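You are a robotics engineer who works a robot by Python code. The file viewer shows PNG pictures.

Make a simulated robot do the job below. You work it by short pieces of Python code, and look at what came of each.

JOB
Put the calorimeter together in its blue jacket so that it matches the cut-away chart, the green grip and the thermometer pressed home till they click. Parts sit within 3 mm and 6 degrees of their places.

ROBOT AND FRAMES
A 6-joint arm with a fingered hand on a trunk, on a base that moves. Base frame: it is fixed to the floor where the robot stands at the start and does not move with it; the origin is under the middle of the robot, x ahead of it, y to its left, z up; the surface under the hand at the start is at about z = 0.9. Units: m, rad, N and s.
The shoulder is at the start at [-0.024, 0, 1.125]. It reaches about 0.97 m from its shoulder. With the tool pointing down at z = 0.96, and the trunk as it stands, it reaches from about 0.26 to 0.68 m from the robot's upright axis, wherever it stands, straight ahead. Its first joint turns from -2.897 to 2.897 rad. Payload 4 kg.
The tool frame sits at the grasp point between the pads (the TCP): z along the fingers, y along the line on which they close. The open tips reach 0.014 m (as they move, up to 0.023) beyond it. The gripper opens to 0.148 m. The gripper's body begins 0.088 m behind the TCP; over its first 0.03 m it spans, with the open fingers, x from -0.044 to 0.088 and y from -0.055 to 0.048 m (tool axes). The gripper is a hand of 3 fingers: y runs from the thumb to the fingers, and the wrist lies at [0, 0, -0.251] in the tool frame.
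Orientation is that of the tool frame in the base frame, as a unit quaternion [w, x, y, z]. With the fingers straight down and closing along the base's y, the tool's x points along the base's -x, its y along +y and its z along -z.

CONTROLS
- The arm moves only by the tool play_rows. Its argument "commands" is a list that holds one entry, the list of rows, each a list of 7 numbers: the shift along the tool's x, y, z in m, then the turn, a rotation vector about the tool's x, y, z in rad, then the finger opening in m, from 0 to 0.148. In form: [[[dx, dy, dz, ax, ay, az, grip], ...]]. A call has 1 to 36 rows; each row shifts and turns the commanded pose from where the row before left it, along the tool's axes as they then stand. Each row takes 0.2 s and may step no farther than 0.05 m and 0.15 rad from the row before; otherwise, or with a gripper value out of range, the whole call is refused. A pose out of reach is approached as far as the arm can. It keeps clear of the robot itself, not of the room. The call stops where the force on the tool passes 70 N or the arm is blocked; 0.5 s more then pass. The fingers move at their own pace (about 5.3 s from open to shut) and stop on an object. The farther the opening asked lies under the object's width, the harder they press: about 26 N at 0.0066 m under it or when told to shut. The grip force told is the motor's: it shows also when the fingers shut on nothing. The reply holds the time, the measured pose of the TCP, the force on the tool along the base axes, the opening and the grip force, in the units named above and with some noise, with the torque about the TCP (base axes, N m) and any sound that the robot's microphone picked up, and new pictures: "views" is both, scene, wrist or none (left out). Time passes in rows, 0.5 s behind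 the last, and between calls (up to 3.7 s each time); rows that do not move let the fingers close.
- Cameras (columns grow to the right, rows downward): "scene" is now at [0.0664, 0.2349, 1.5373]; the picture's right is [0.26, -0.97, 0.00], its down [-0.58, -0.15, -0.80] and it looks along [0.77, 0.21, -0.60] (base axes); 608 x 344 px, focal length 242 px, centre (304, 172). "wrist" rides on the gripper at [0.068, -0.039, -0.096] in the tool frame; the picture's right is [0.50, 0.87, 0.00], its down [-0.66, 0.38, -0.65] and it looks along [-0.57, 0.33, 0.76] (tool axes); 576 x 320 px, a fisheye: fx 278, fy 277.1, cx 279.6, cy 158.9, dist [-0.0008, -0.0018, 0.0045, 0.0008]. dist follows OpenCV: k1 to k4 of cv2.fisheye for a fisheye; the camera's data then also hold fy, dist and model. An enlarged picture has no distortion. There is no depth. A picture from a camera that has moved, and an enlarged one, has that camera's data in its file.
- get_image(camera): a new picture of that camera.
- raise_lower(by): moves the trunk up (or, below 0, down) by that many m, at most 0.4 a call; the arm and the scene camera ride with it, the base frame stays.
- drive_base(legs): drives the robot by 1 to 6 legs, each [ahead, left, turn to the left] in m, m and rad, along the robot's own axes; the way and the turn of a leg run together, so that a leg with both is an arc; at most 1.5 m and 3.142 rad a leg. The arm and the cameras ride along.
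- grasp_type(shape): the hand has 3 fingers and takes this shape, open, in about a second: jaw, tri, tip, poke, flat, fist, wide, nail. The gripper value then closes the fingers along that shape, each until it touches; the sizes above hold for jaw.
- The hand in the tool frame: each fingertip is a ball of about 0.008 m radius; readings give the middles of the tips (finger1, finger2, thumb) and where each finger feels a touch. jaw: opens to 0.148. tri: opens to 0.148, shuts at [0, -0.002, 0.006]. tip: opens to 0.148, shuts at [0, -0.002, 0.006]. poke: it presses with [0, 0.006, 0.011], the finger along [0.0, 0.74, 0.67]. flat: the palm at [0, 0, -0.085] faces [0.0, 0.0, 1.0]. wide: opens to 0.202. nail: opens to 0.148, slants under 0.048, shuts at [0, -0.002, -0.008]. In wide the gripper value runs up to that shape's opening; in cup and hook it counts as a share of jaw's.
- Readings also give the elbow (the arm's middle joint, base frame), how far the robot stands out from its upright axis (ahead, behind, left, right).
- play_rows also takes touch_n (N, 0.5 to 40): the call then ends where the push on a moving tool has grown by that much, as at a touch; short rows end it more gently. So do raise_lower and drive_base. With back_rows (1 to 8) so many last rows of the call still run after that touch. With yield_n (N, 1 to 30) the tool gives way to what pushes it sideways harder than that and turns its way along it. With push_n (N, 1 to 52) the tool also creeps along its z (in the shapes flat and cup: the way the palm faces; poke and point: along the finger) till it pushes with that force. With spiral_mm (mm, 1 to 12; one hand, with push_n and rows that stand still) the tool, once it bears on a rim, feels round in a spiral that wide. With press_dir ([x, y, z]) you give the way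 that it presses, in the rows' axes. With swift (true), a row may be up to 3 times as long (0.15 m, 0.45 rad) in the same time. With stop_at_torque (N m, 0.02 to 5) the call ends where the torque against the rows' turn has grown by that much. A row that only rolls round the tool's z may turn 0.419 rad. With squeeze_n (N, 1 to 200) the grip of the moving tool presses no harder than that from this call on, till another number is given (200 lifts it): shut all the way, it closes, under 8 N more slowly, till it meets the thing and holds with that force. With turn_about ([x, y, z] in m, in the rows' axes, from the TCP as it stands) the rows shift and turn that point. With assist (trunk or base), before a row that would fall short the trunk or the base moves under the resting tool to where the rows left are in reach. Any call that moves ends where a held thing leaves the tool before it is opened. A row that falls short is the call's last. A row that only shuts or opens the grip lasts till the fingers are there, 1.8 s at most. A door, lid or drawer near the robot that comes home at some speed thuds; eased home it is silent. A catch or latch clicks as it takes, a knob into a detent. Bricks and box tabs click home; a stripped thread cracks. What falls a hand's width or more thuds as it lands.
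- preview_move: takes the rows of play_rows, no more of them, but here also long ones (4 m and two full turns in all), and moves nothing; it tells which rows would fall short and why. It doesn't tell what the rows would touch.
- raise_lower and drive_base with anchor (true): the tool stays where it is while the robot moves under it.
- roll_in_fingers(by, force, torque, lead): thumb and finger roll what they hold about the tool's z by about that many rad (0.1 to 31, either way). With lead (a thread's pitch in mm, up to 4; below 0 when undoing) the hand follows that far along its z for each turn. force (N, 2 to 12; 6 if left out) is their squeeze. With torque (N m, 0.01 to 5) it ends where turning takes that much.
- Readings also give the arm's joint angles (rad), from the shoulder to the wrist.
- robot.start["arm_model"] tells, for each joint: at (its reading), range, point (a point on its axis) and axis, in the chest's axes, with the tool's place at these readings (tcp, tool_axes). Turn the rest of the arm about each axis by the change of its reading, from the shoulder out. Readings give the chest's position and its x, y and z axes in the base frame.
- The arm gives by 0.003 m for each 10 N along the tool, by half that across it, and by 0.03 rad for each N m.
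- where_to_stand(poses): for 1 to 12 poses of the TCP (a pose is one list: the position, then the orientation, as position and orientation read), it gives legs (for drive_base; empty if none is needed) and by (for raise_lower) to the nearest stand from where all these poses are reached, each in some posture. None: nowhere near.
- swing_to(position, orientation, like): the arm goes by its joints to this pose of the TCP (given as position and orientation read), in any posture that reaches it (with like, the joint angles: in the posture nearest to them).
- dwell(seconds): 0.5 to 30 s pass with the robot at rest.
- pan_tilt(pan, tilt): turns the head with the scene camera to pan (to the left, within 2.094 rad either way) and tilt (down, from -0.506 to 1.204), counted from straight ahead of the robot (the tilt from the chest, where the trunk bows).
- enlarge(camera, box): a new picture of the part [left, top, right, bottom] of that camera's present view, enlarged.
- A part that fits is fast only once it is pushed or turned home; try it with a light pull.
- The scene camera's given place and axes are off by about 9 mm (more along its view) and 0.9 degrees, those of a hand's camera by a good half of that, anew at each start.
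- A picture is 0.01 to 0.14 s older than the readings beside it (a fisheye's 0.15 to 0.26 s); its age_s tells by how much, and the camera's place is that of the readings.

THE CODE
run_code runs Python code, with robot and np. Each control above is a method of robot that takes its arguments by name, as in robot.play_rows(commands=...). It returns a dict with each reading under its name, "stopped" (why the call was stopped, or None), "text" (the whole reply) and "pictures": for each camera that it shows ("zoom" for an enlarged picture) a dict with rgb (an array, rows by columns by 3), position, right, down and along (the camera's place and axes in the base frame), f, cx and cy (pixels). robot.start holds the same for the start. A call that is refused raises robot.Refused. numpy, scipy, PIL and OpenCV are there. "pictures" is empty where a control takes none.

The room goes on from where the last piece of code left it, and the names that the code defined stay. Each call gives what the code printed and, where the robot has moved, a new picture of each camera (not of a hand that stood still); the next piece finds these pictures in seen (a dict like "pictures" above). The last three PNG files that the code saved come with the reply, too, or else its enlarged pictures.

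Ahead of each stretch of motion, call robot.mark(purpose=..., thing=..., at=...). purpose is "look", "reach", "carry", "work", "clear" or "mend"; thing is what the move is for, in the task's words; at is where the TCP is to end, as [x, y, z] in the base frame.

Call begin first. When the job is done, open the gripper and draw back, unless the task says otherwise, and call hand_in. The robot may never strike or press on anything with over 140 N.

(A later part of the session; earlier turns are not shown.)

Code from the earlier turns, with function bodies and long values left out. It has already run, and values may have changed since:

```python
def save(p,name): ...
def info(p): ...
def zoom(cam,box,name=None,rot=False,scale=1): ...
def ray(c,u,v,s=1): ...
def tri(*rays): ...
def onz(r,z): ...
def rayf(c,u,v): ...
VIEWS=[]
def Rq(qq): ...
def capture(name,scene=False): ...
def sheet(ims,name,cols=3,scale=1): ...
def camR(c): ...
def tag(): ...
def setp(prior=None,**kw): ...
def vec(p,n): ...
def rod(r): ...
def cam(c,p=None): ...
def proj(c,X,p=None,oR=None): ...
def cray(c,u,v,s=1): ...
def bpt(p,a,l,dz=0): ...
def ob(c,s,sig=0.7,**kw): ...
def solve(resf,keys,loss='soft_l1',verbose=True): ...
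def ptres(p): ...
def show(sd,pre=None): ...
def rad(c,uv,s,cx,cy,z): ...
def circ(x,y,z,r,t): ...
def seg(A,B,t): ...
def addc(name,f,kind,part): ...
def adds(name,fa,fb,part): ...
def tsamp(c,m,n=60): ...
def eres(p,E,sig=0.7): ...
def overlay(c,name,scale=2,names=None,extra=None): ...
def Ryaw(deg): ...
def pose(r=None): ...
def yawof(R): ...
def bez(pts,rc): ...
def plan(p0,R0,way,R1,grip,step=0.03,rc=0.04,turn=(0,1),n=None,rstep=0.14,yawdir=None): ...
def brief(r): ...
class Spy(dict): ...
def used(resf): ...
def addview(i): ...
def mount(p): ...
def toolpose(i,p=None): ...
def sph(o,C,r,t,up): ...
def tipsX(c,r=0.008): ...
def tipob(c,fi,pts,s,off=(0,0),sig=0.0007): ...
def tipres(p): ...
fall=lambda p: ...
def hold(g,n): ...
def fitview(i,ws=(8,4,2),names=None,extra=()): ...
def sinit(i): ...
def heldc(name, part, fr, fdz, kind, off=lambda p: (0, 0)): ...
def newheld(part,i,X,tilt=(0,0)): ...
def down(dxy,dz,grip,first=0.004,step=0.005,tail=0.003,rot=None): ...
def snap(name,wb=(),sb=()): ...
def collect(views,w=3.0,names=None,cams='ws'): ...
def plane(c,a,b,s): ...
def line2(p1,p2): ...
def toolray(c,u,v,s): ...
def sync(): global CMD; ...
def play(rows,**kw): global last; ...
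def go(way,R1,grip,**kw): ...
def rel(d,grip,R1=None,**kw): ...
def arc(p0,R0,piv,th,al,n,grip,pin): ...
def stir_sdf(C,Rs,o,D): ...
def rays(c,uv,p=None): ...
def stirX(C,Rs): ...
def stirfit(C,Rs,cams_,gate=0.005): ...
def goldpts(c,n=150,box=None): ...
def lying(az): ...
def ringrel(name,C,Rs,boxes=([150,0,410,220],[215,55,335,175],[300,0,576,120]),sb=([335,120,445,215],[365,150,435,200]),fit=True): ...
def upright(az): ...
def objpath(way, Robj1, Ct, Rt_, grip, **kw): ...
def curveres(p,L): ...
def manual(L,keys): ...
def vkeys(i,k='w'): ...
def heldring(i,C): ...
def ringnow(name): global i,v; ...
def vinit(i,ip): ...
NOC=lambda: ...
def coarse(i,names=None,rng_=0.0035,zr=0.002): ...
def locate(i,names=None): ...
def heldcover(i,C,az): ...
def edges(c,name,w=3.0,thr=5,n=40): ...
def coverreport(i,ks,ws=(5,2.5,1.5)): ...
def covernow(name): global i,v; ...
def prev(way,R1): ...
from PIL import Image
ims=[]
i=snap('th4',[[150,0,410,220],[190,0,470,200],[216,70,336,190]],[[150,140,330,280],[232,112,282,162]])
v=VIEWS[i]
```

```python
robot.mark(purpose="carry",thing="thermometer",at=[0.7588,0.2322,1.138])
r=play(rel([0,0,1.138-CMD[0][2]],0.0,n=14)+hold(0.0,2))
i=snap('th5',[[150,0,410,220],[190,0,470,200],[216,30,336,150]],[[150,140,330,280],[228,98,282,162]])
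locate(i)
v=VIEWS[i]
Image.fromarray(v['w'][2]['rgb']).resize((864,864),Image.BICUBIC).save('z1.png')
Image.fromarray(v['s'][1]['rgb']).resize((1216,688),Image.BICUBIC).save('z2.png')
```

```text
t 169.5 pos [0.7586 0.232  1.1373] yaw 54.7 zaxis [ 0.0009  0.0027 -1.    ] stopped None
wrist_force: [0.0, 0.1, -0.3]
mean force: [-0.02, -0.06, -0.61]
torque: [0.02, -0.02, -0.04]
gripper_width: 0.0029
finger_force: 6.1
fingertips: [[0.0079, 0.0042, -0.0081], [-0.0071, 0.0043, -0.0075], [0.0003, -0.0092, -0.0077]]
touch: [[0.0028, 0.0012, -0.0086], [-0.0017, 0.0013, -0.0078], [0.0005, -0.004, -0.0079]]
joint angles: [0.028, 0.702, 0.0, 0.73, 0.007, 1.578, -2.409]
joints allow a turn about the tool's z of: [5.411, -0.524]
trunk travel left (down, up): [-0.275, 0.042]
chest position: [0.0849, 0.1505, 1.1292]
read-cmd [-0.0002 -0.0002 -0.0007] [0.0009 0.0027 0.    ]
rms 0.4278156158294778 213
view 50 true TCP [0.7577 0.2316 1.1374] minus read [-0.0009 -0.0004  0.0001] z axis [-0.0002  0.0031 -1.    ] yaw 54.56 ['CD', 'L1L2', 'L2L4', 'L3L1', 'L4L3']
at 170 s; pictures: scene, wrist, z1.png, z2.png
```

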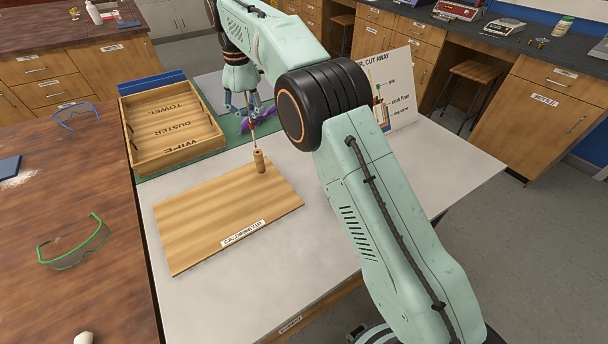

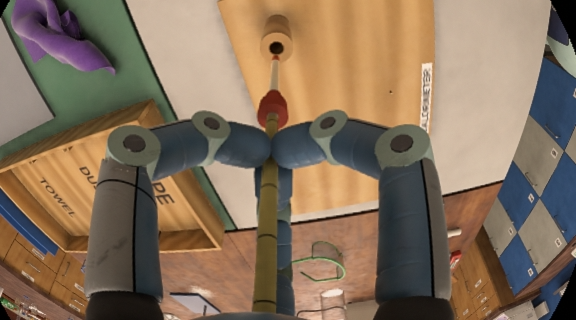

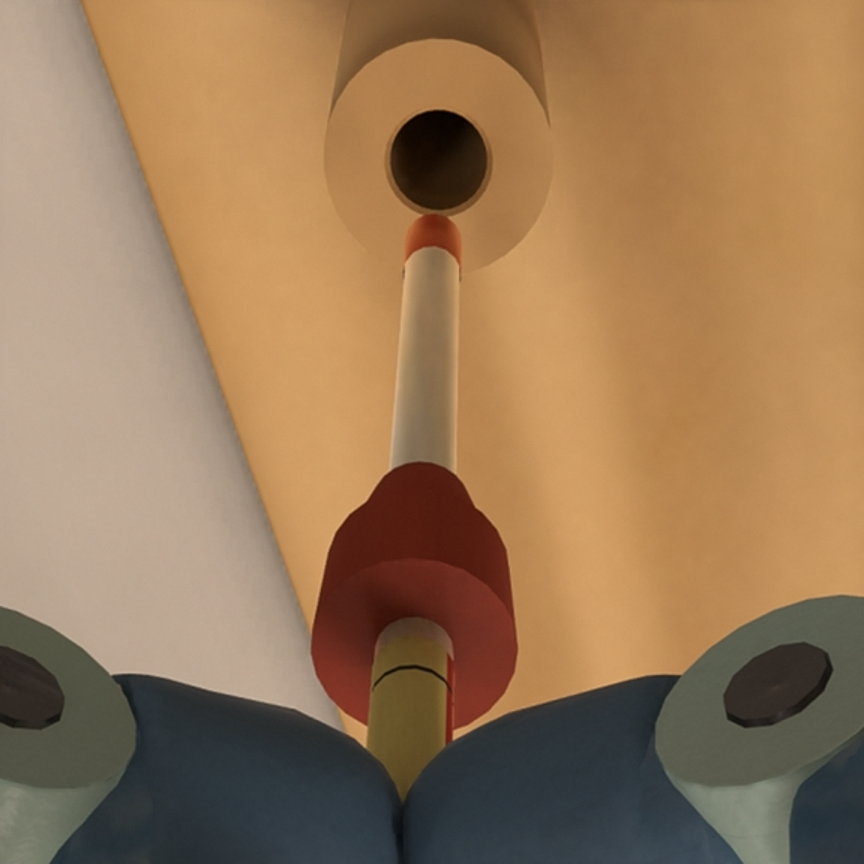

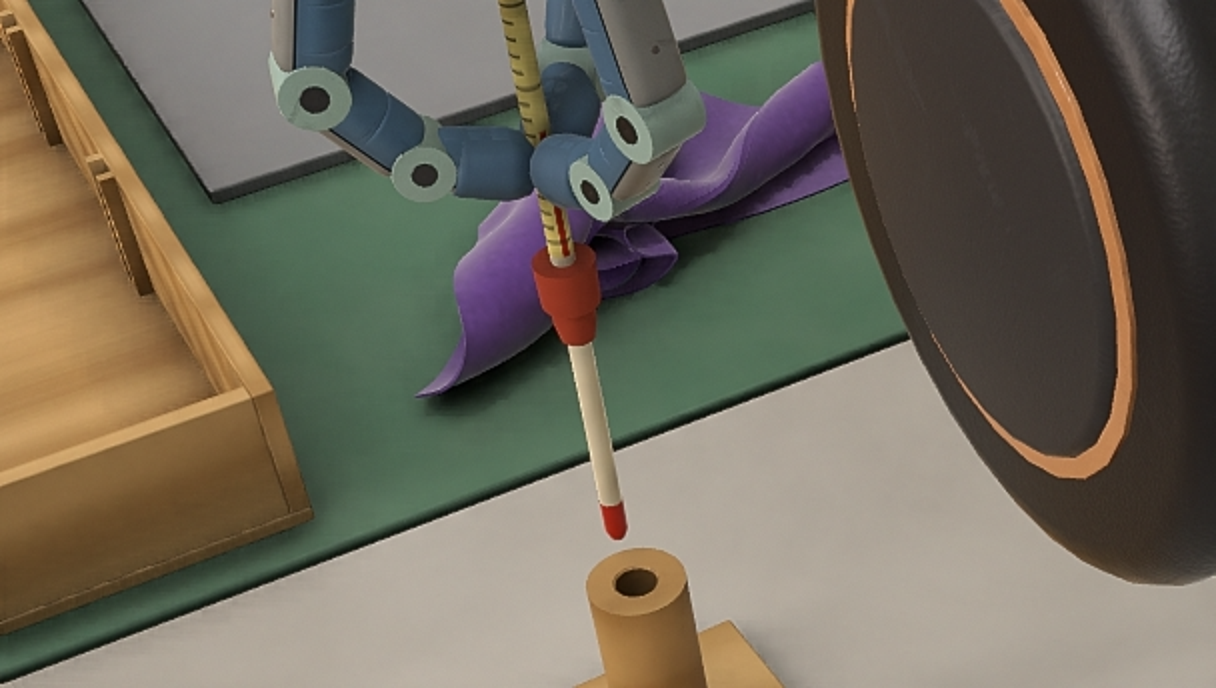

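```python
v=VIEWS[50]
bulb=tri(cray(v['w'][2],434,240,1.5),cray(v['s'][1],616,529,2))
col=tri(cray(v['w'][2],414.5,648,1.5),cray(v['s'][1],564,265,2))
hol=tri(cray(v['w'][2],439,160,1.5),cray(v['s'][1],636,581,2))
print(bulb,col,hol)
pT,RT_=toolpose(50)
print('bulb-TCP',bulb[0]-pT,'col-TCP',col[0]-pT)
ax=(col[0]-bulb[0]); print(np.linalg.norm(ax), ax/np.linalg.norm(ax))
BT=RT_.T@(bulb[0]-pT); CT=RT_.T@(col[0]-pT); print(BT,CT)
HOLE=np.array([0.5481,0.0390,1.0324])
p0=CMD[0].copy()
tgt=np.array([0.5486,0.0380,1.172])
rows,Ps,Rs=plan(p0,CMD[1],[[0.70,0.178,1.185],[tgt[0],tgt[1],1.19],tgt],Ryaw(55),0.0,step=0.02,rc=0.02)
print(len(rows)); print(np.round(np.array(Ps),4))
print(robot.preview_move(commands=[rows])['text'])
```

```text
(array([0.7579, 0.2334, 1.0169]), [0.0005, 0.0005]) (array([0.7585, 0.2326, 1.1099]), [0.0002, 0.0002]) (array([0.7571, 0.2308, 0.9959]), [0.0005, 0.0005])
bulb-TCP [ 0.0002  0.0017 -0.1205] col-TCP [ 0.0008  0.0009 -0.0275]
0.09297523826690657 [ 0.0069 -0.0089  0.9999]
[-0.0012  0.0006  0.1205] [-0.0012 -0.0002  0.0275]
19
[[0.7588 0.2322 1.138 ]
 [0.7568 0.2303 1.1396]
 [0.7506 0.2247 1.1445]
 [0.7404 0.2153 1.1527]
 [0.7282 0.204  1.1624]
 [0.716  0.1927 1.1722]
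 [0.7033 0.1811 1.1809]
 [0.6895 0.1683 1.1851]
 [0.6754 0.1552 1.1858]
 [0.6612 0.1421 1.1863]
 [0.647  0.129  1.1867]
 [0.6329 0.1159 1.1872]
 [0.6187 0.1028 1.1877]
 [0.6045 0.0897 1.1882]
 [0.5904 0.0766 1.1886]
 [0.5762 0.0635 1.1891]
 [0.562  0.0504 1.1895]
 [0.5513 0.0405 1.1841]
 [0.5487 0.0381 1.1752]
 [0.5486 0.038  1.172 ]]
every row is in reach
fingertips at the last pose, as now bent (base frame): [[0.541, 0.034, 1.181], [0.549, 0.046, 1.181], [0.556, 0.032, 1.181]]
at 170 s; pictures: scene, wrist
```

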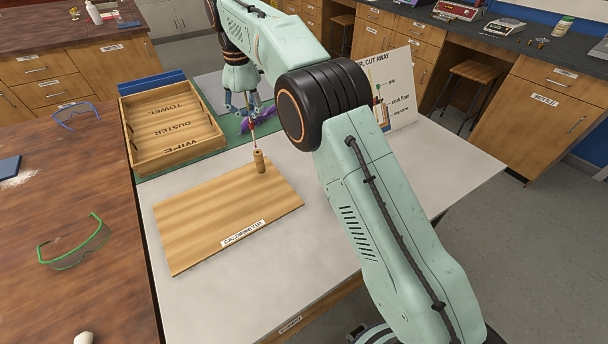

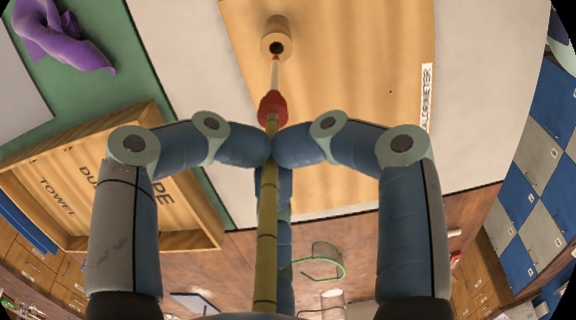

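```python
tgt=np.array([0.5476,0.0378,1.161])
robot.mark(purpose="carry",thing="thermometer",at=[float(x) for x in tgt])
rows,Ps,Rs=plan(CMD[0].copy(),CMD[1],[[0.70,0.178,1.185],[tgt[0],tgt[1],1.19],tgt],Ryaw(55),0.0,step=0.02,rc=0.02)
r=play(rows+hold(0.0,2))
i=snap('th6',[[150,0,410,220],[231,12,321,102],[216,30,336,150]],[[150,140,330,280],[305,110,390,212],[325,125,380,180]])
locate(i)
v=VIEWS[i]
Image.fromarray(np.hstack([v['w'][1]['rgb'],v['w'][2]['rgb']])).save('z1.png')
Image.fromarray(v['s'][2]['rgb']).resize((1216,688),Image.BICUBIC).save('z2.png')
```

```text
t 174.0 pos [0.5476 0.0376 1.1606] yaw 55.2 zaxis [-0.0026 -0.0036 -1.    ] stopped None
wrist_force: [0.2, -0.3, -0.3]
mean force: [-0.02, -0.05, -0.41]
torque: [0.01, 0.01, -0.02]
gripper_width: 0.003
finger_force: 5.8
fingertips: [[0.0079, 0.0042, -0.0081], [-0.0071, 0.0043, -0.0075], [0.0003, -0.0092, -0.0077]]
touch: [[0.002, 0.0011, -0.0079], [-0.0031, 0.0008, -0.008], [0.0001, -0.0036, -0.008]]
joint angles: [0.449, 0.072, 0.0, 1.7, 0.058, 1.251, -2.854]
joints allow a turn about the tool's z of: [5.76, 0.0]
trunk travel left (down, up): [-0.275, 0.042]
chest position: [0.0848, 0.1505, 1.1292]
read-cmd [ 0.     -0.0002 -0.0004] [-0.0026 -0.0036  0.    ]
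rms 0.4390655363978815 937
view 51 true TCP [ 0.5406 -0.0421  1.2842] minus read [-0.007  -0.0797  0.1236] z axis [ 0.0002 -0.0008 -1.    ] yaw 55.25 ['CD', 'L1L2', 'L2L4', 'L3L1', 'L4L3', 'h38b', 'h38g', 'h38h', 'h38o', 'jb', 'jo2', 'l2o']
at 174 s; pictures: scene, wrist, z1.png, z2.png
```

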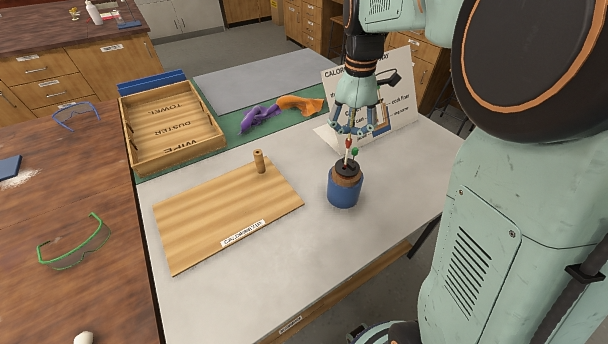

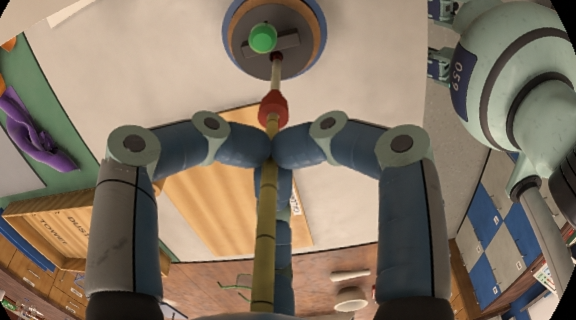

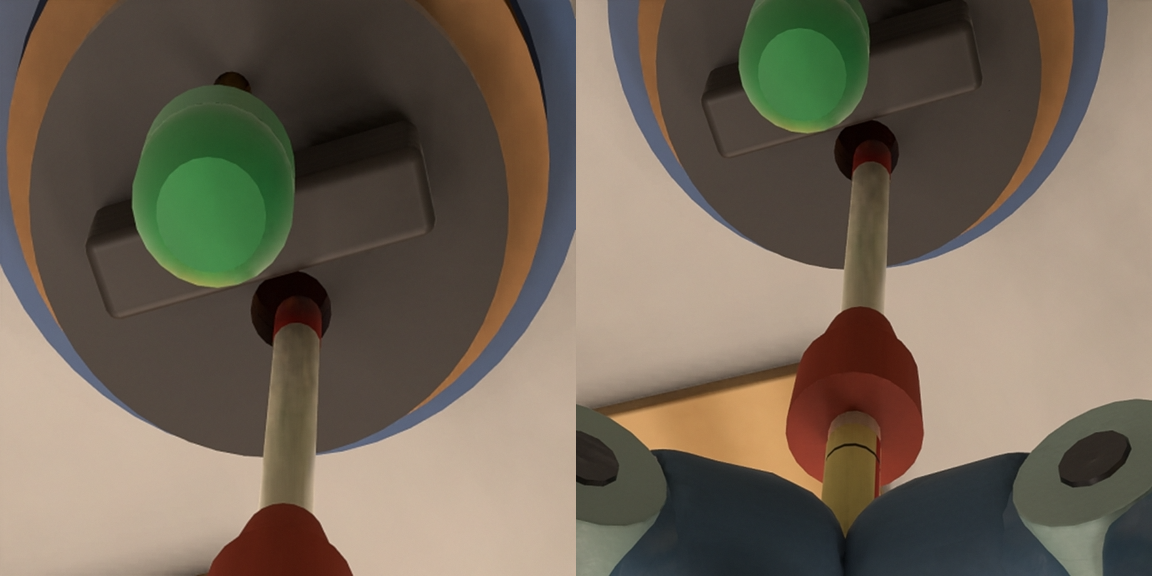

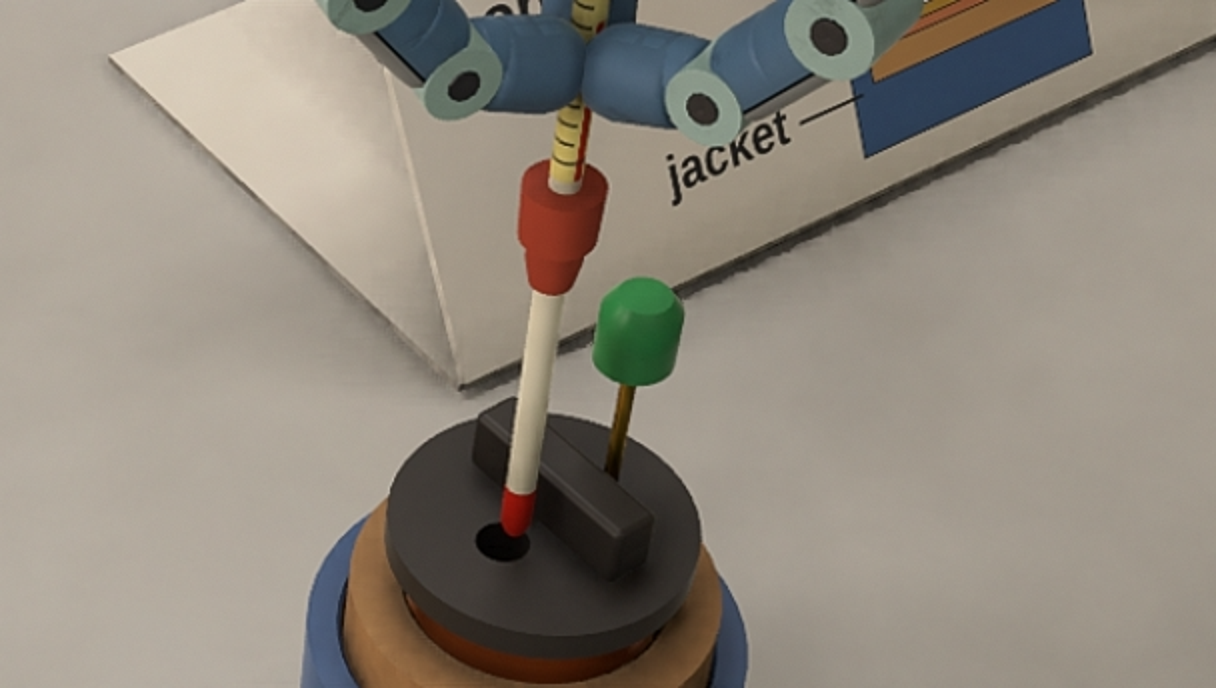

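```python
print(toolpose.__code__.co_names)
THC=CT.copy(); THB=BT.copy()
CT=CT+RT_.T@(toolpose(50)[0]-pT); print(CT, toolpose(50)[0], toolpose(51))
v=VIEWS[51]
bulb=tri(cray(v['w'][1],297.5,318,1),cray(v['s'][2],515.5,522,2))
col=tri(cray(v['w'][2],854-576,432,1),cray(v['s'][2],565,185,2))
hol=tri(cray(v['w'][1],290.5,310,1),cray(v['s'][2],502.5,541.5,2))
print(bulb,col,hol)
print('bulb-hole',bulb[0]-hol[0],'col-hole',col[0]-hol[0])
```

```text
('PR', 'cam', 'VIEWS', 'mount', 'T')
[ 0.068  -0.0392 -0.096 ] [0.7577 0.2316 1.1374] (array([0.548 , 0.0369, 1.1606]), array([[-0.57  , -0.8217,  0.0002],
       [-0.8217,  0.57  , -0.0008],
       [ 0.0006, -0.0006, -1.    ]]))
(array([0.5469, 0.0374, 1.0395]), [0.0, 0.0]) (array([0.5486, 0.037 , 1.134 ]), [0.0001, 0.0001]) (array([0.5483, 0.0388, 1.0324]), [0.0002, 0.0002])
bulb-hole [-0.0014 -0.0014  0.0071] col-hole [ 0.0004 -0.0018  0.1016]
at 174 s; pictures: none, as the robot has not moved
```

```python
robot.mark(purpose="carry",thing="thermometer",at=[0.5477,0.0394,1.089])
p0=CMD[0].copy()
rows,Ps,Rs=plan(p0,CMD[1],[p0+[0.0004,0.0016,-0.004],p0+[0.0001,0.0016,-0.072]],CMD[1],0.0,step=0.005,rc=0.002)
print(len(rows))
r=play(rows+hold(0.0,2),touch_n=2.5)
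i=snap('th7',[[150,0,410,220],[226,45,326,145]],[[150,140,330,280],[305,110,390,212],[325,135,375,182]])
locate(i)
v=VIEWS[i]
Image.fromarray(v['w'][1]['rgb']).resize((864,864),Image.BICUBIC).save('z1.png')
Image.fromarray(v['s'][2]['rgb']).resize((1216,688),Image.BICUBIC).save('z2.png')
```

```text
18
t 175.4 pos [0.5472 0.0381 1.1553] yaw 55.2 zaxis [-0.0026 -0.0036 -1.    ] stopped stopped in row 4: the force on the tool changed by as much as was asked; the commanded pose now lies on the row's line, as far along as the tool got
wrist_force: [-0.7, 0.9, 1.4]
torque: [0.03, -0.01, -0.02]
gripper_width: 0.0033
finger_force: 6.2
fingertips: [[0.0079, 0.0042, -0.0081], [-0.0073, 0.0039, -0.0078], [-0.0002, -0.0098, -0.0085]]
touch: [[0.0022, 0.0012, -0.0079], [-0.0034, 0.0009, -0.0077], [0.0001, -0.0034, -0.0091]]
joint angles: [0.447, 0.075, 0.0, 1.712, 0.058, 1.236, -2.852]
joints allow a turn about the tool's z of: [5.76, -0.175]
trunk travel left (down, up): [-0.275, 0.042]
chest position: [0.0848, 0.1506, 1.1292]
stopped in row 4: the force on the tool changed by as much as was asked; the commanded pose now lies on the row's line, as far along as the tool got
cmd [0.548  0.0389 1.1563] [-0.0004  0.0002 -1.    ] 55.03 fit 0.0003
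read-cmd [-0.0008 -0.0008 -0.001 ] [-0.0022 -0.0038  0.    ]
rms 0.43470881670301137 828
view 52 true TCP [0.5479 0.038  1.1552] minus read [ 0.0007 -0.0001 -0.0001] z axis [-0.0002 -0.001  -1.    ] yaw 55.24 ['CD', 'L1L2', 'L2L4', 'L3L1', 'L4L3', 'h38b', 'h38g', 'h38h', 'h38o', 'jb', 'jo2', 'l2o']
at 175 s; pictures: scene, wrist, z1.png, z2.png
```

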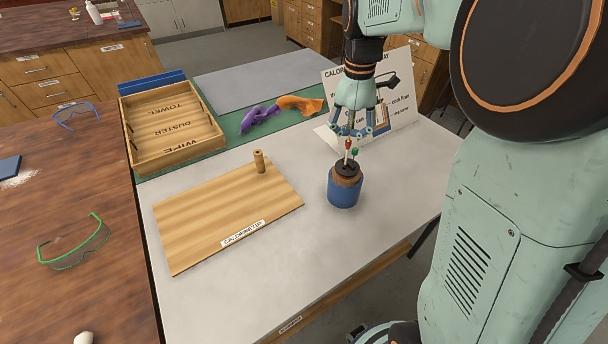

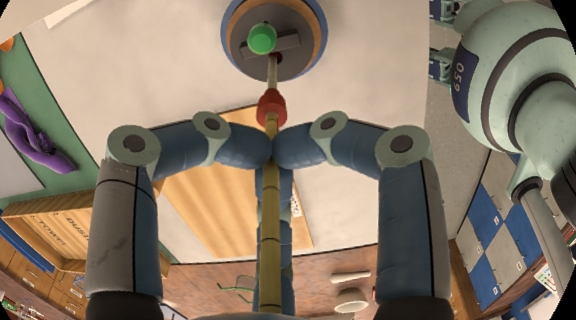

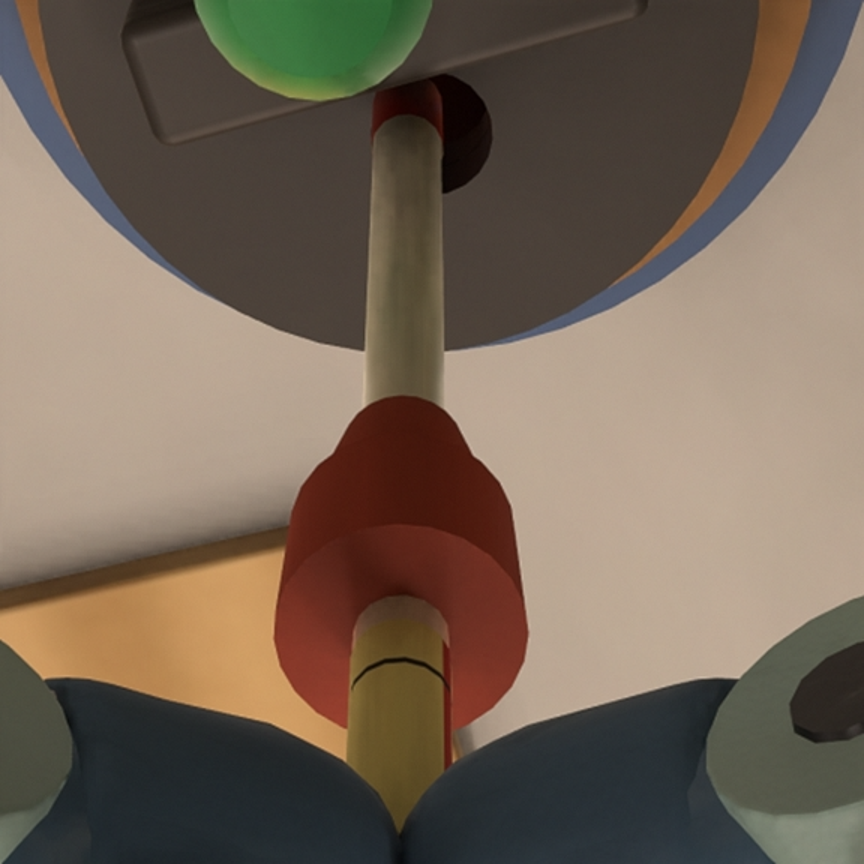

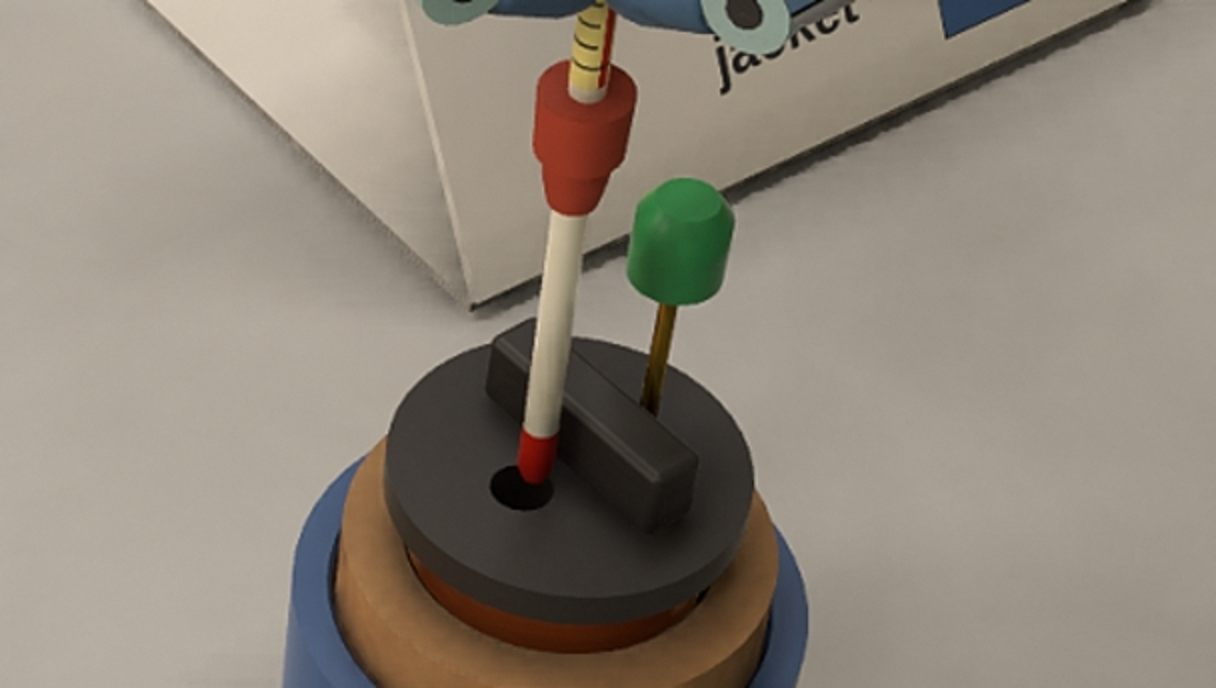

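```python
v=VIEWS[52]
bulb=tri(cray(v['w'][1],407,110,1.5),cray(v['s'][2],535.5,468,2))
col=tri(cray(v['w'][1],401,632,1.5),cray(v['s'][2],587,91,2))
hol=tri(cray(v['w'][1],436,134,1.5),cray(v['s'][2],522,487.5,2))
print(bulb,col,hol)
print('bulb-hole',bulb[0]-hol[0],'col-hole',col[0]-hol[0], 'tcp-hole',toolpose(52)[0]-hol[0])
a=zoom('scene',[338,157,356,172]); b=zoom('wrist',[251,30,301,80])
Image.fromarray(a['rgb']).resize((1216,688),Image.BICUBIC).save('z1.png')
Image.fromarray(np.clip(b['rgb'].astype(float)*2,0,255).astype(np.uint8)).save('z2.png')
```

```text
(array([0.55  , 0.0354, 1.0348]), [0.0002, 0.0002]) (array([0.5493, 0.0374, 1.1289]), [0.0002, 0.0002]) (array([0.5478, 0.039 , 1.0328]), [0.0002, 0.0002])
bulb-hole [ 0.0022 -0.0036  0.002 ] col-hole [ 0.0014 -0.0016  0.0961] tcp-hole [ 0.0001 -0.001   0.1224]
at 175 s; pictures: z1.png, z2.png
```

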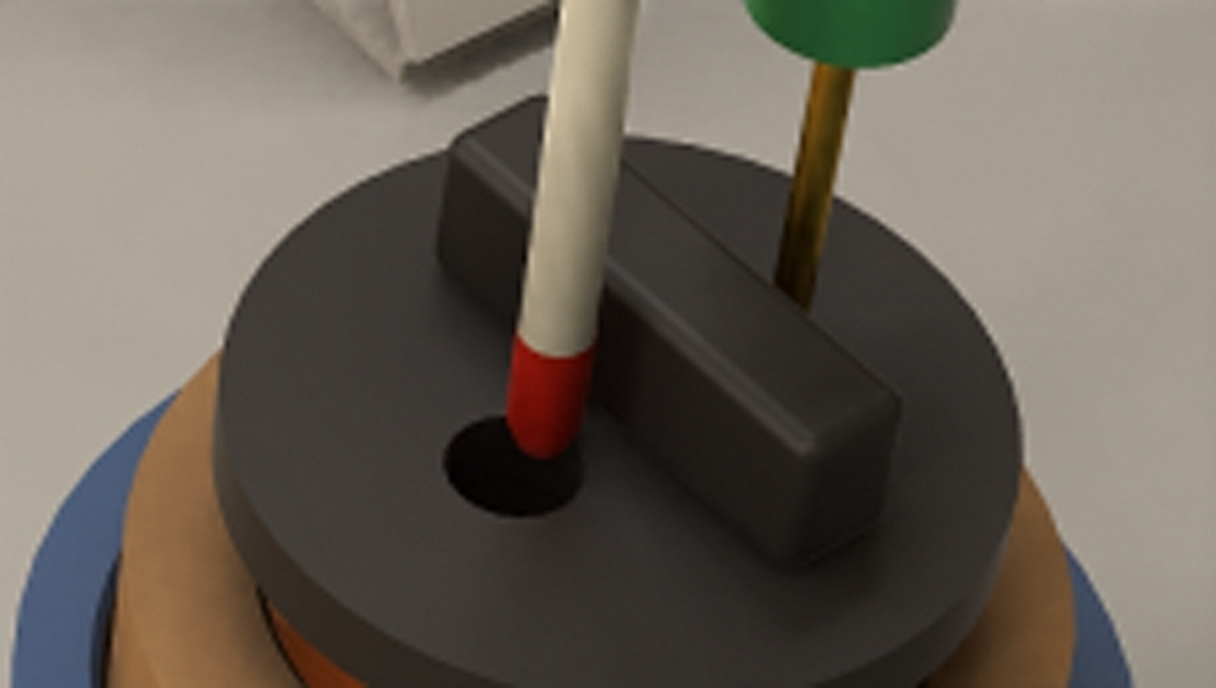

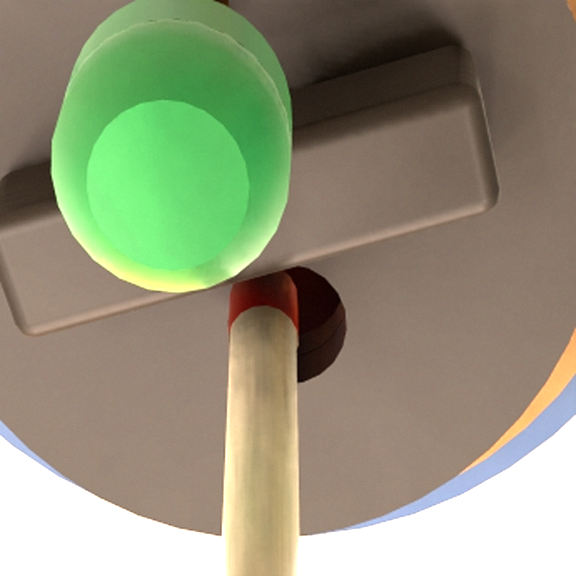

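```python
p0=CMD[0].copy()
robot.mark(purpose="carry",thing="thermometer",at=[float(x) for x in p0+[-0.0018,0.0026,-0.012]])
rows,Ps,Rs=plan(p0,CMD[1],[p0+[-0.0004,0.0006,0.0012],p0+[-0.0021,0.0032,0.0012],p0+[-0.0018,0.0026,-0.012]],CMD[1],0.0,step=0.0018,rc=0.0006)
print(len(rows))
r=play(rows+hold(0.0,1),touch_n=2)
i=snap('th8',[[150,0,410,220],[226,30,326,130]],[[150,140,330,280],[305,110,390,212],[325,135,375,182]])
locate(i)
v=VIEWS[i]
Image.fromarray(v['w'][1]['rgb']).resize((864,864),Image.BICUBIC).save('z1.png')
Image.fromarray(v['s'][2]['rgb']).resize((1216,688),Image.BICUBIC).save('z2.png')
```

```text
13
t 178.3 pos [0.5465 0.0422 1.1441] yaw 55.2 zaxis [-0.0026 -0.0036 -1.    ] stopped None
wrist_force: [-0.4, 0.0, 1.1]
torque: [-0.01, -0.02, 0.03]
gripper_width: 0.0033
finger_force: 6.0
fingertips: [[0.0079, 0.0042, -0.0081], [-0.007, 0.0039, -0.008], [-0.0002, -0.0098, -0.0085]]
touch: [[0.0018, 0.0014, -0.0084], [-0.0028, 0.0004, -0.0082], [0.0004, -0.0034, -0.0081]]
joint angles: [0.436, 0.075, 0.0, 1.745, 0.058, 1.203, -2.843]
joints allow a turn about the tool's z of: [5.76, -0.175]
trunk travel left (down, up): [-0.275, 0.042]
chest position: [0.0849, 0.1506, 1.1292]
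read-cmd [ 0.0003  0.0007 -0.0002] [-0.0022 -0.0038  0.    ]
rms 0.4551930913904095 824
view 53 true TCP [0.5461 0.0425 1.1439] minus read [-0.0004  0.0003 -0.0002] z axis [-0.0004 -0.0008 -1.    ] yaw 55.26 ['CD', 'L1L2', 'L2L4', 'L3L1', 'L4L3', 'h38b', 'h38g', 'h38h', 'h38o', 'jb', 'jo2', 'l2o']
at 178 s; pictures: scene, wrist, z1.png, z2.png
```

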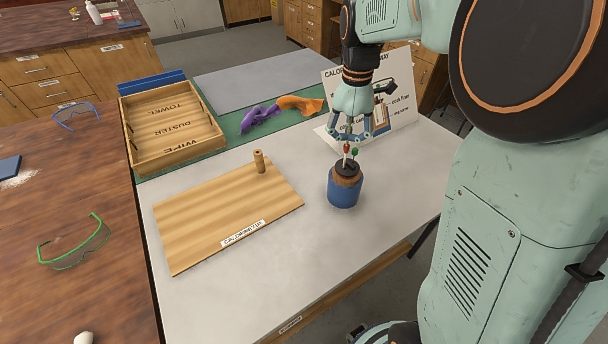

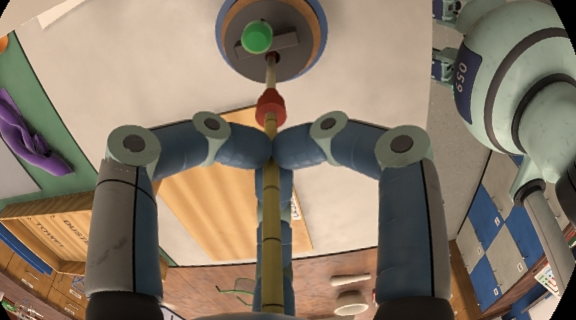

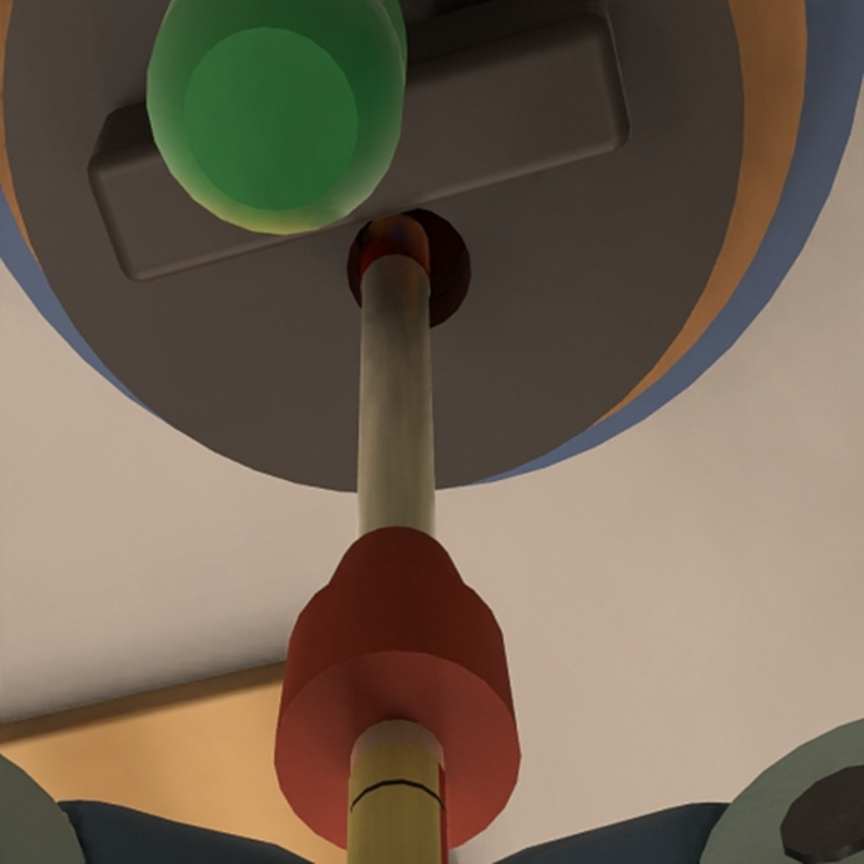

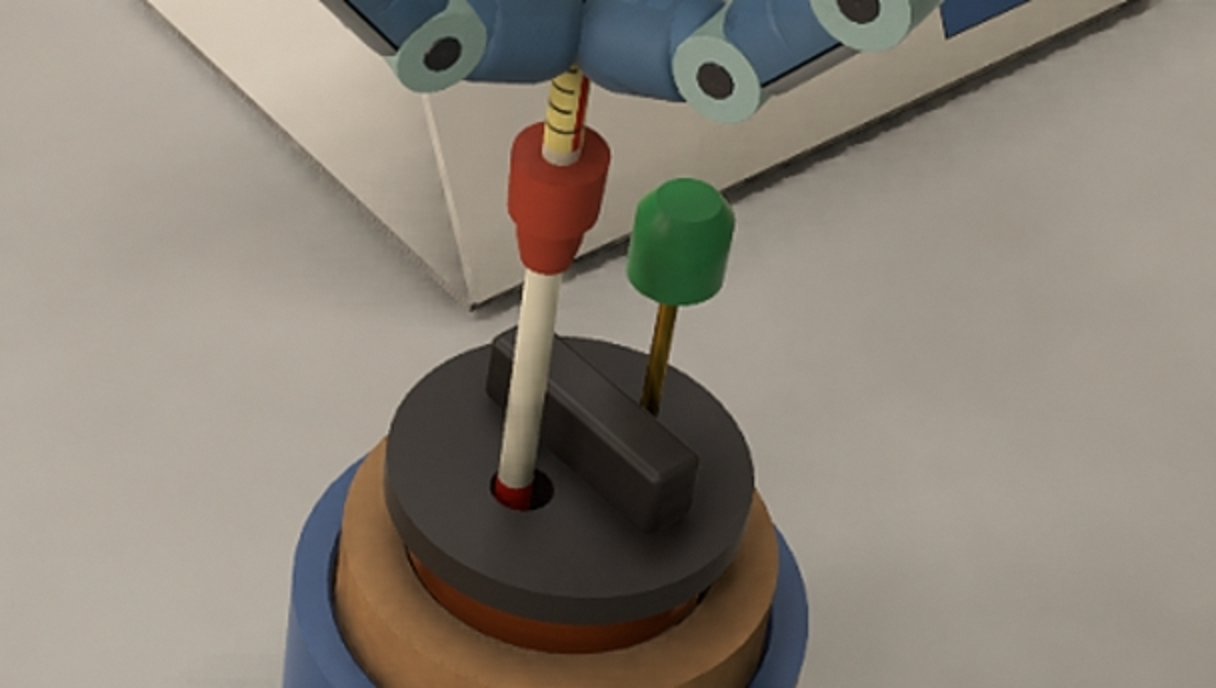

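```python
v=VIEWS[53]
col=tri(cray(v['w'][1],397,757,1.5),cray(v['s'][2],560.5,153,2))
hol=tri(cray(v['w'][1],409,269,1.5),cray(v['s'][2],522,487.5,2))
print(col,hol,'col-hole',col[0]-hol[0], CMD[0])
# the pinch sits about (+1.2,-0.5) mm from the TCP
tg=np.array([0.5468,0.0397,1.088])
robot.mark(purpose="carry",thing="thermometer",at=[float(x) for x in tg])
p0=CMD[0].copy()
rows,Ps,Rs=plan(p0,CMD[1],[[tg[0],tg[1],1.11],tg],CMD[1],0.0,step=0.005,rc=0.005)
r=play(rows+hold(0.0,2),touch_n=2.5)
i=snap('th9',[[150,0,410,220],[226,45,326,145]],[[150,140,330,280],[305,110,390,212],[328,142,372,180]])
locate(i)
v=VIEWS[i]
Image.fromarray(v['w'][1]['rgb']).resize((864,864),Image.BICUBIC).save('z1.png')
Image.fromarray(v['s'][2]['rgb']).resize((1216,688),Image.BICUBIC).save('z2.png')
```

```text
(array([0.5479, 0.0419, 1.1177]), [0.0003, 0.0003]) (array([0.5481, 0.0388, 1.0325]), [0.0001, 0.0001]) col-hole [-0.0002  0.003   0.0852] [0.5462 0.0415 1.1443]
t 181.9 pos [0.5471 0.0399 1.0875] yaw 55.2 zaxis [-0.0026 -0.0036 -1.    ] stopped None
wrist_force: [-0.3, -0.1, 0.4]
mean force: [0.28, 0.0, -0.4]
torque: [0.02, -0.03, 0.0]
gripper_width: 0.0027
finger_force: 5.4
fingertips: [[0.0079, 0.0042, -0.0081], [-0.007, 0.0039, -0.008], [0.0001, -0.0099, -0.0084]]
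touch: [[0.0022, 0.0008, -0.0078], [-0.0028, 0.0012, -0.0079], [-0.0003, -0.0039, -0.0078]]
joint angles: [0.433, 0.129, 0.0, 1.843, 0.061, 1.051, -2.85]
joints allow a turn about the tool's z of: [5.76, -0.175]
trunk travel left (down, up): [-0.275, 0.042]
chest position: [0.0849, 0.1505, 1.1292]
read-cmd [ 0.0003  0.0002 -0.0005] [-0.0022 -0.0038  0.    ]
rms 0.4647892500400715 808
view 54 true TCP [0.5474 0.04   1.0877] minus read [0.0003 0.0001 0.0002] z axis [-0.0005 -0.0005 -1.    ] yaw 55.24 ['CD', 'L1L2', 'L2L4', 'L3L1', 'L4L3', 'h38b', 'h38g', 'h38h', 'h38o', 'jb', 'jo2', 'l2o']
at 182 s; pictures: scene, wrist, z1.png, z2.png
```

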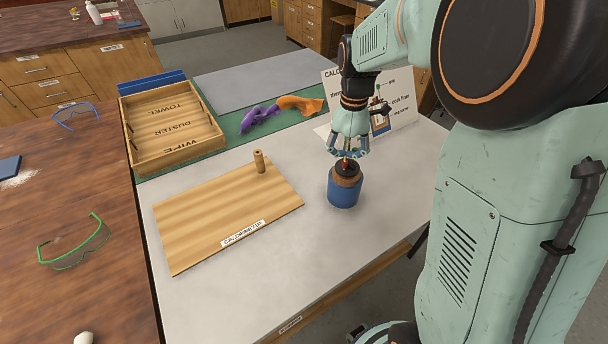

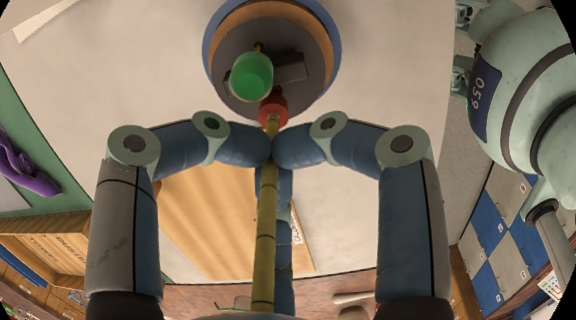

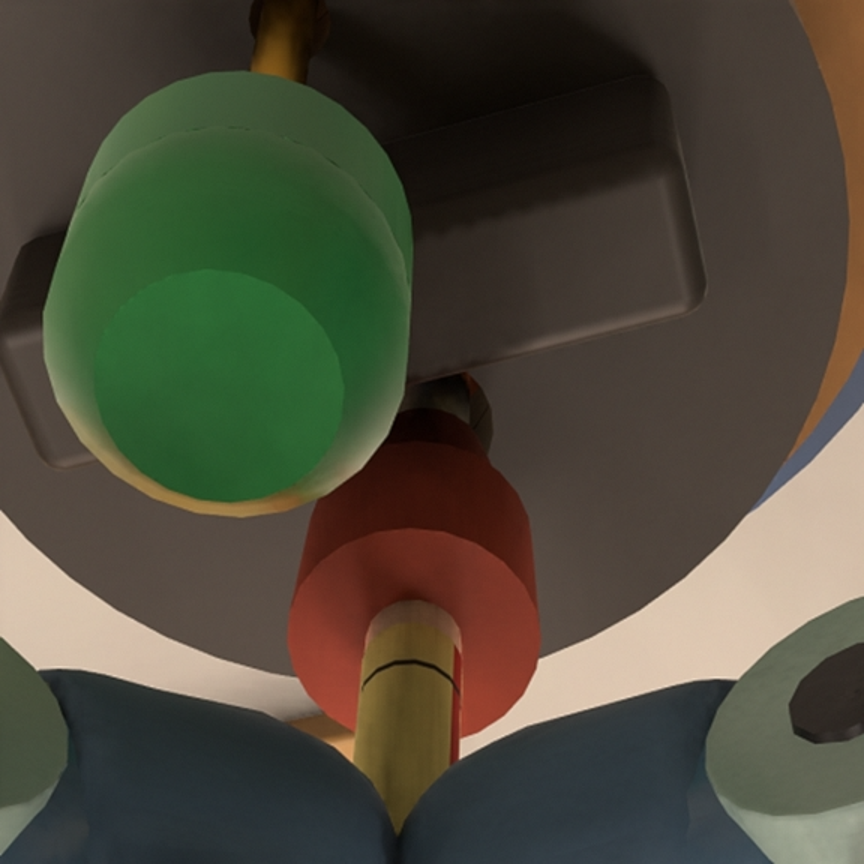

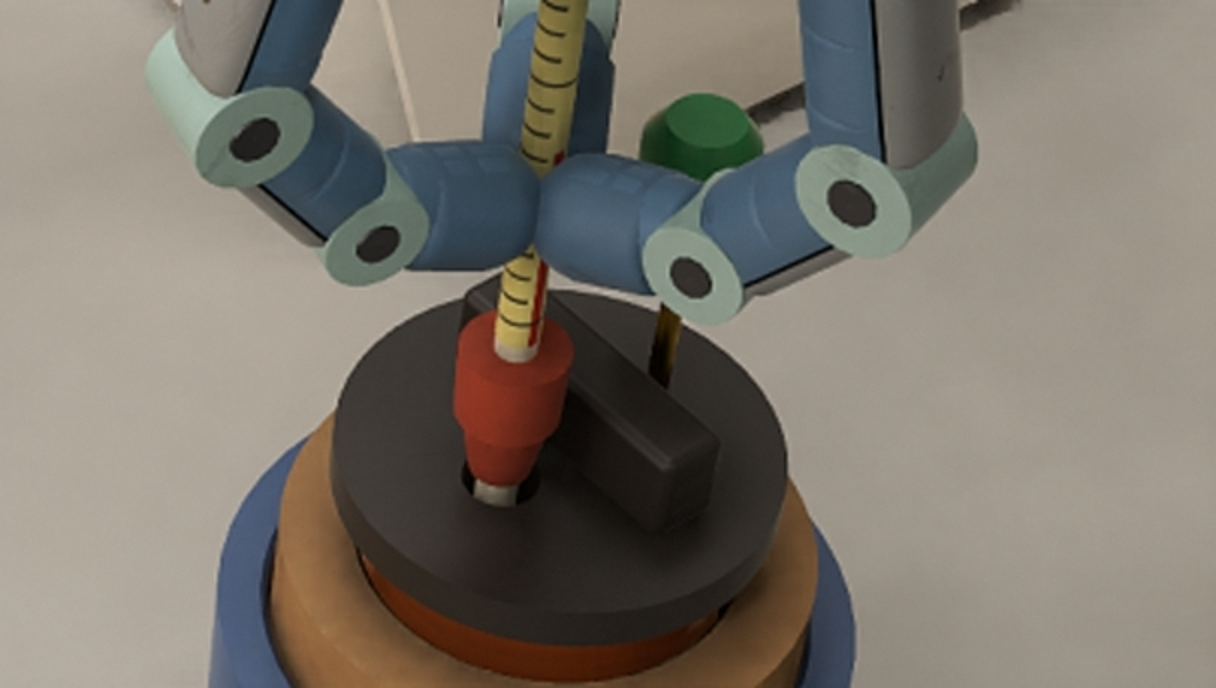

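```python
v=VIEWS[54]
col=tri(cray(v['w'][1],414.5,634,1.5),cray(v['s'][2],516,349,2))
stp=tri(cray(v['w'][1],424,455,1.5),cray(v['s'][2],500,466,2))
print(col,stp, onz(cray(v['s'][2],501,480,2),1.0324))
print('col-hole',col[0]-HOLE,'stp-hole',stp[0]-HOLE)
```

```text
(array([0.5478, 0.04  , 1.0607]), [0.0002, 0.0002]) (array([0.5475, 0.0398, 1.0357]), [0.0002, 0.0002]) [0.5477 0.0393 1.0324]
col-hole [-0.0003  0.001   0.0283] stp-hole [-0.0006  0.0008  0.0033]
at 182 s; pictures: none, as the robot has not moved
```

```python
p0=CMD[0].copy()
robot.mark(purpose="work",thing="thermometer",at=[float(x) for x in p0+[0.0001,-0.0008,-0.017]])
rows,Ps,Rs=plan(p0,CMD[1],[p0+[0.0001,-0.0008,-0.003],p0+[0.0001,-0.0008,-0.017]],CMD[1],0.0,step=0.0015,rc=0.001)
r=play(rows+hold(0.0,2),touch_n=5)
i=snap('th10',[[150,0,410,220],[226,45,326,145]],[[150,140,330,280],[305,110,390,212],[328,142,372,180]])
locate(i)
v=VIEWS[i]
Image.fromarray(v['w'][1]['rgb']).resize((864,864),Image.BICUBIC).save('z1.png')
Image.fromarray(v['s'][2]['rgb']).resize((1216,688),Image.BICUBIC).save('z2.png')
```

```text
t 185.6 pos [0.5473 0.0385 1.0711] yaw 55.2 zaxis [-0.0026 -0.0036 -1.    ] stopped None
wrist_force: [0.0, -0.3, 1.1]
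mean force: [0.35, -0.66, 1.43]
torque: [0.01, 0.0, 0.02]
gripper_width: 0.0033
finger_force: 6.5
fingertips: [[0.0079, 0.0042, -0.0081], [-0.007, 0.0039, -0.008], [-0.0002, -0.0108, -0.009]]
touch: [[0.0019, 0.0015, -0.0073], [-0.0024, 0.0013, -0.0073], [0.0002, -0.0036, -0.0092]]
joint angles: [0.433, 0.145, 0.0, 1.871, 0.063, 1.005, -2.854]
joints allow a turn about the tool's z of: [5.76, -0.175]
trunk travel left (down, up): [-0.275, 0.042]
chest position: [0.0849, 0.1505, 1.1292]
heard: snap
read-cmd [ 0.0004 -0.0004  0.0001] [-0.0022 -0.0038  0.    ]
rms 0.6113527218829512 737
view 55 true TCP [0.5469 0.039  1.0713] minus read [-0.0004  0.0005  0.0002] z axis [-0.0028  0.002  -1.    ] yaw 55.24 ['CD', 'L1L2', 'L2L4', 'L4L3', 'h38b', 'h38g', 'h38h', 'h38o', 'jb', 'jo2', 'l2o']
at 186 s; pictures: scene, wrist, z1.png, z2.png
```

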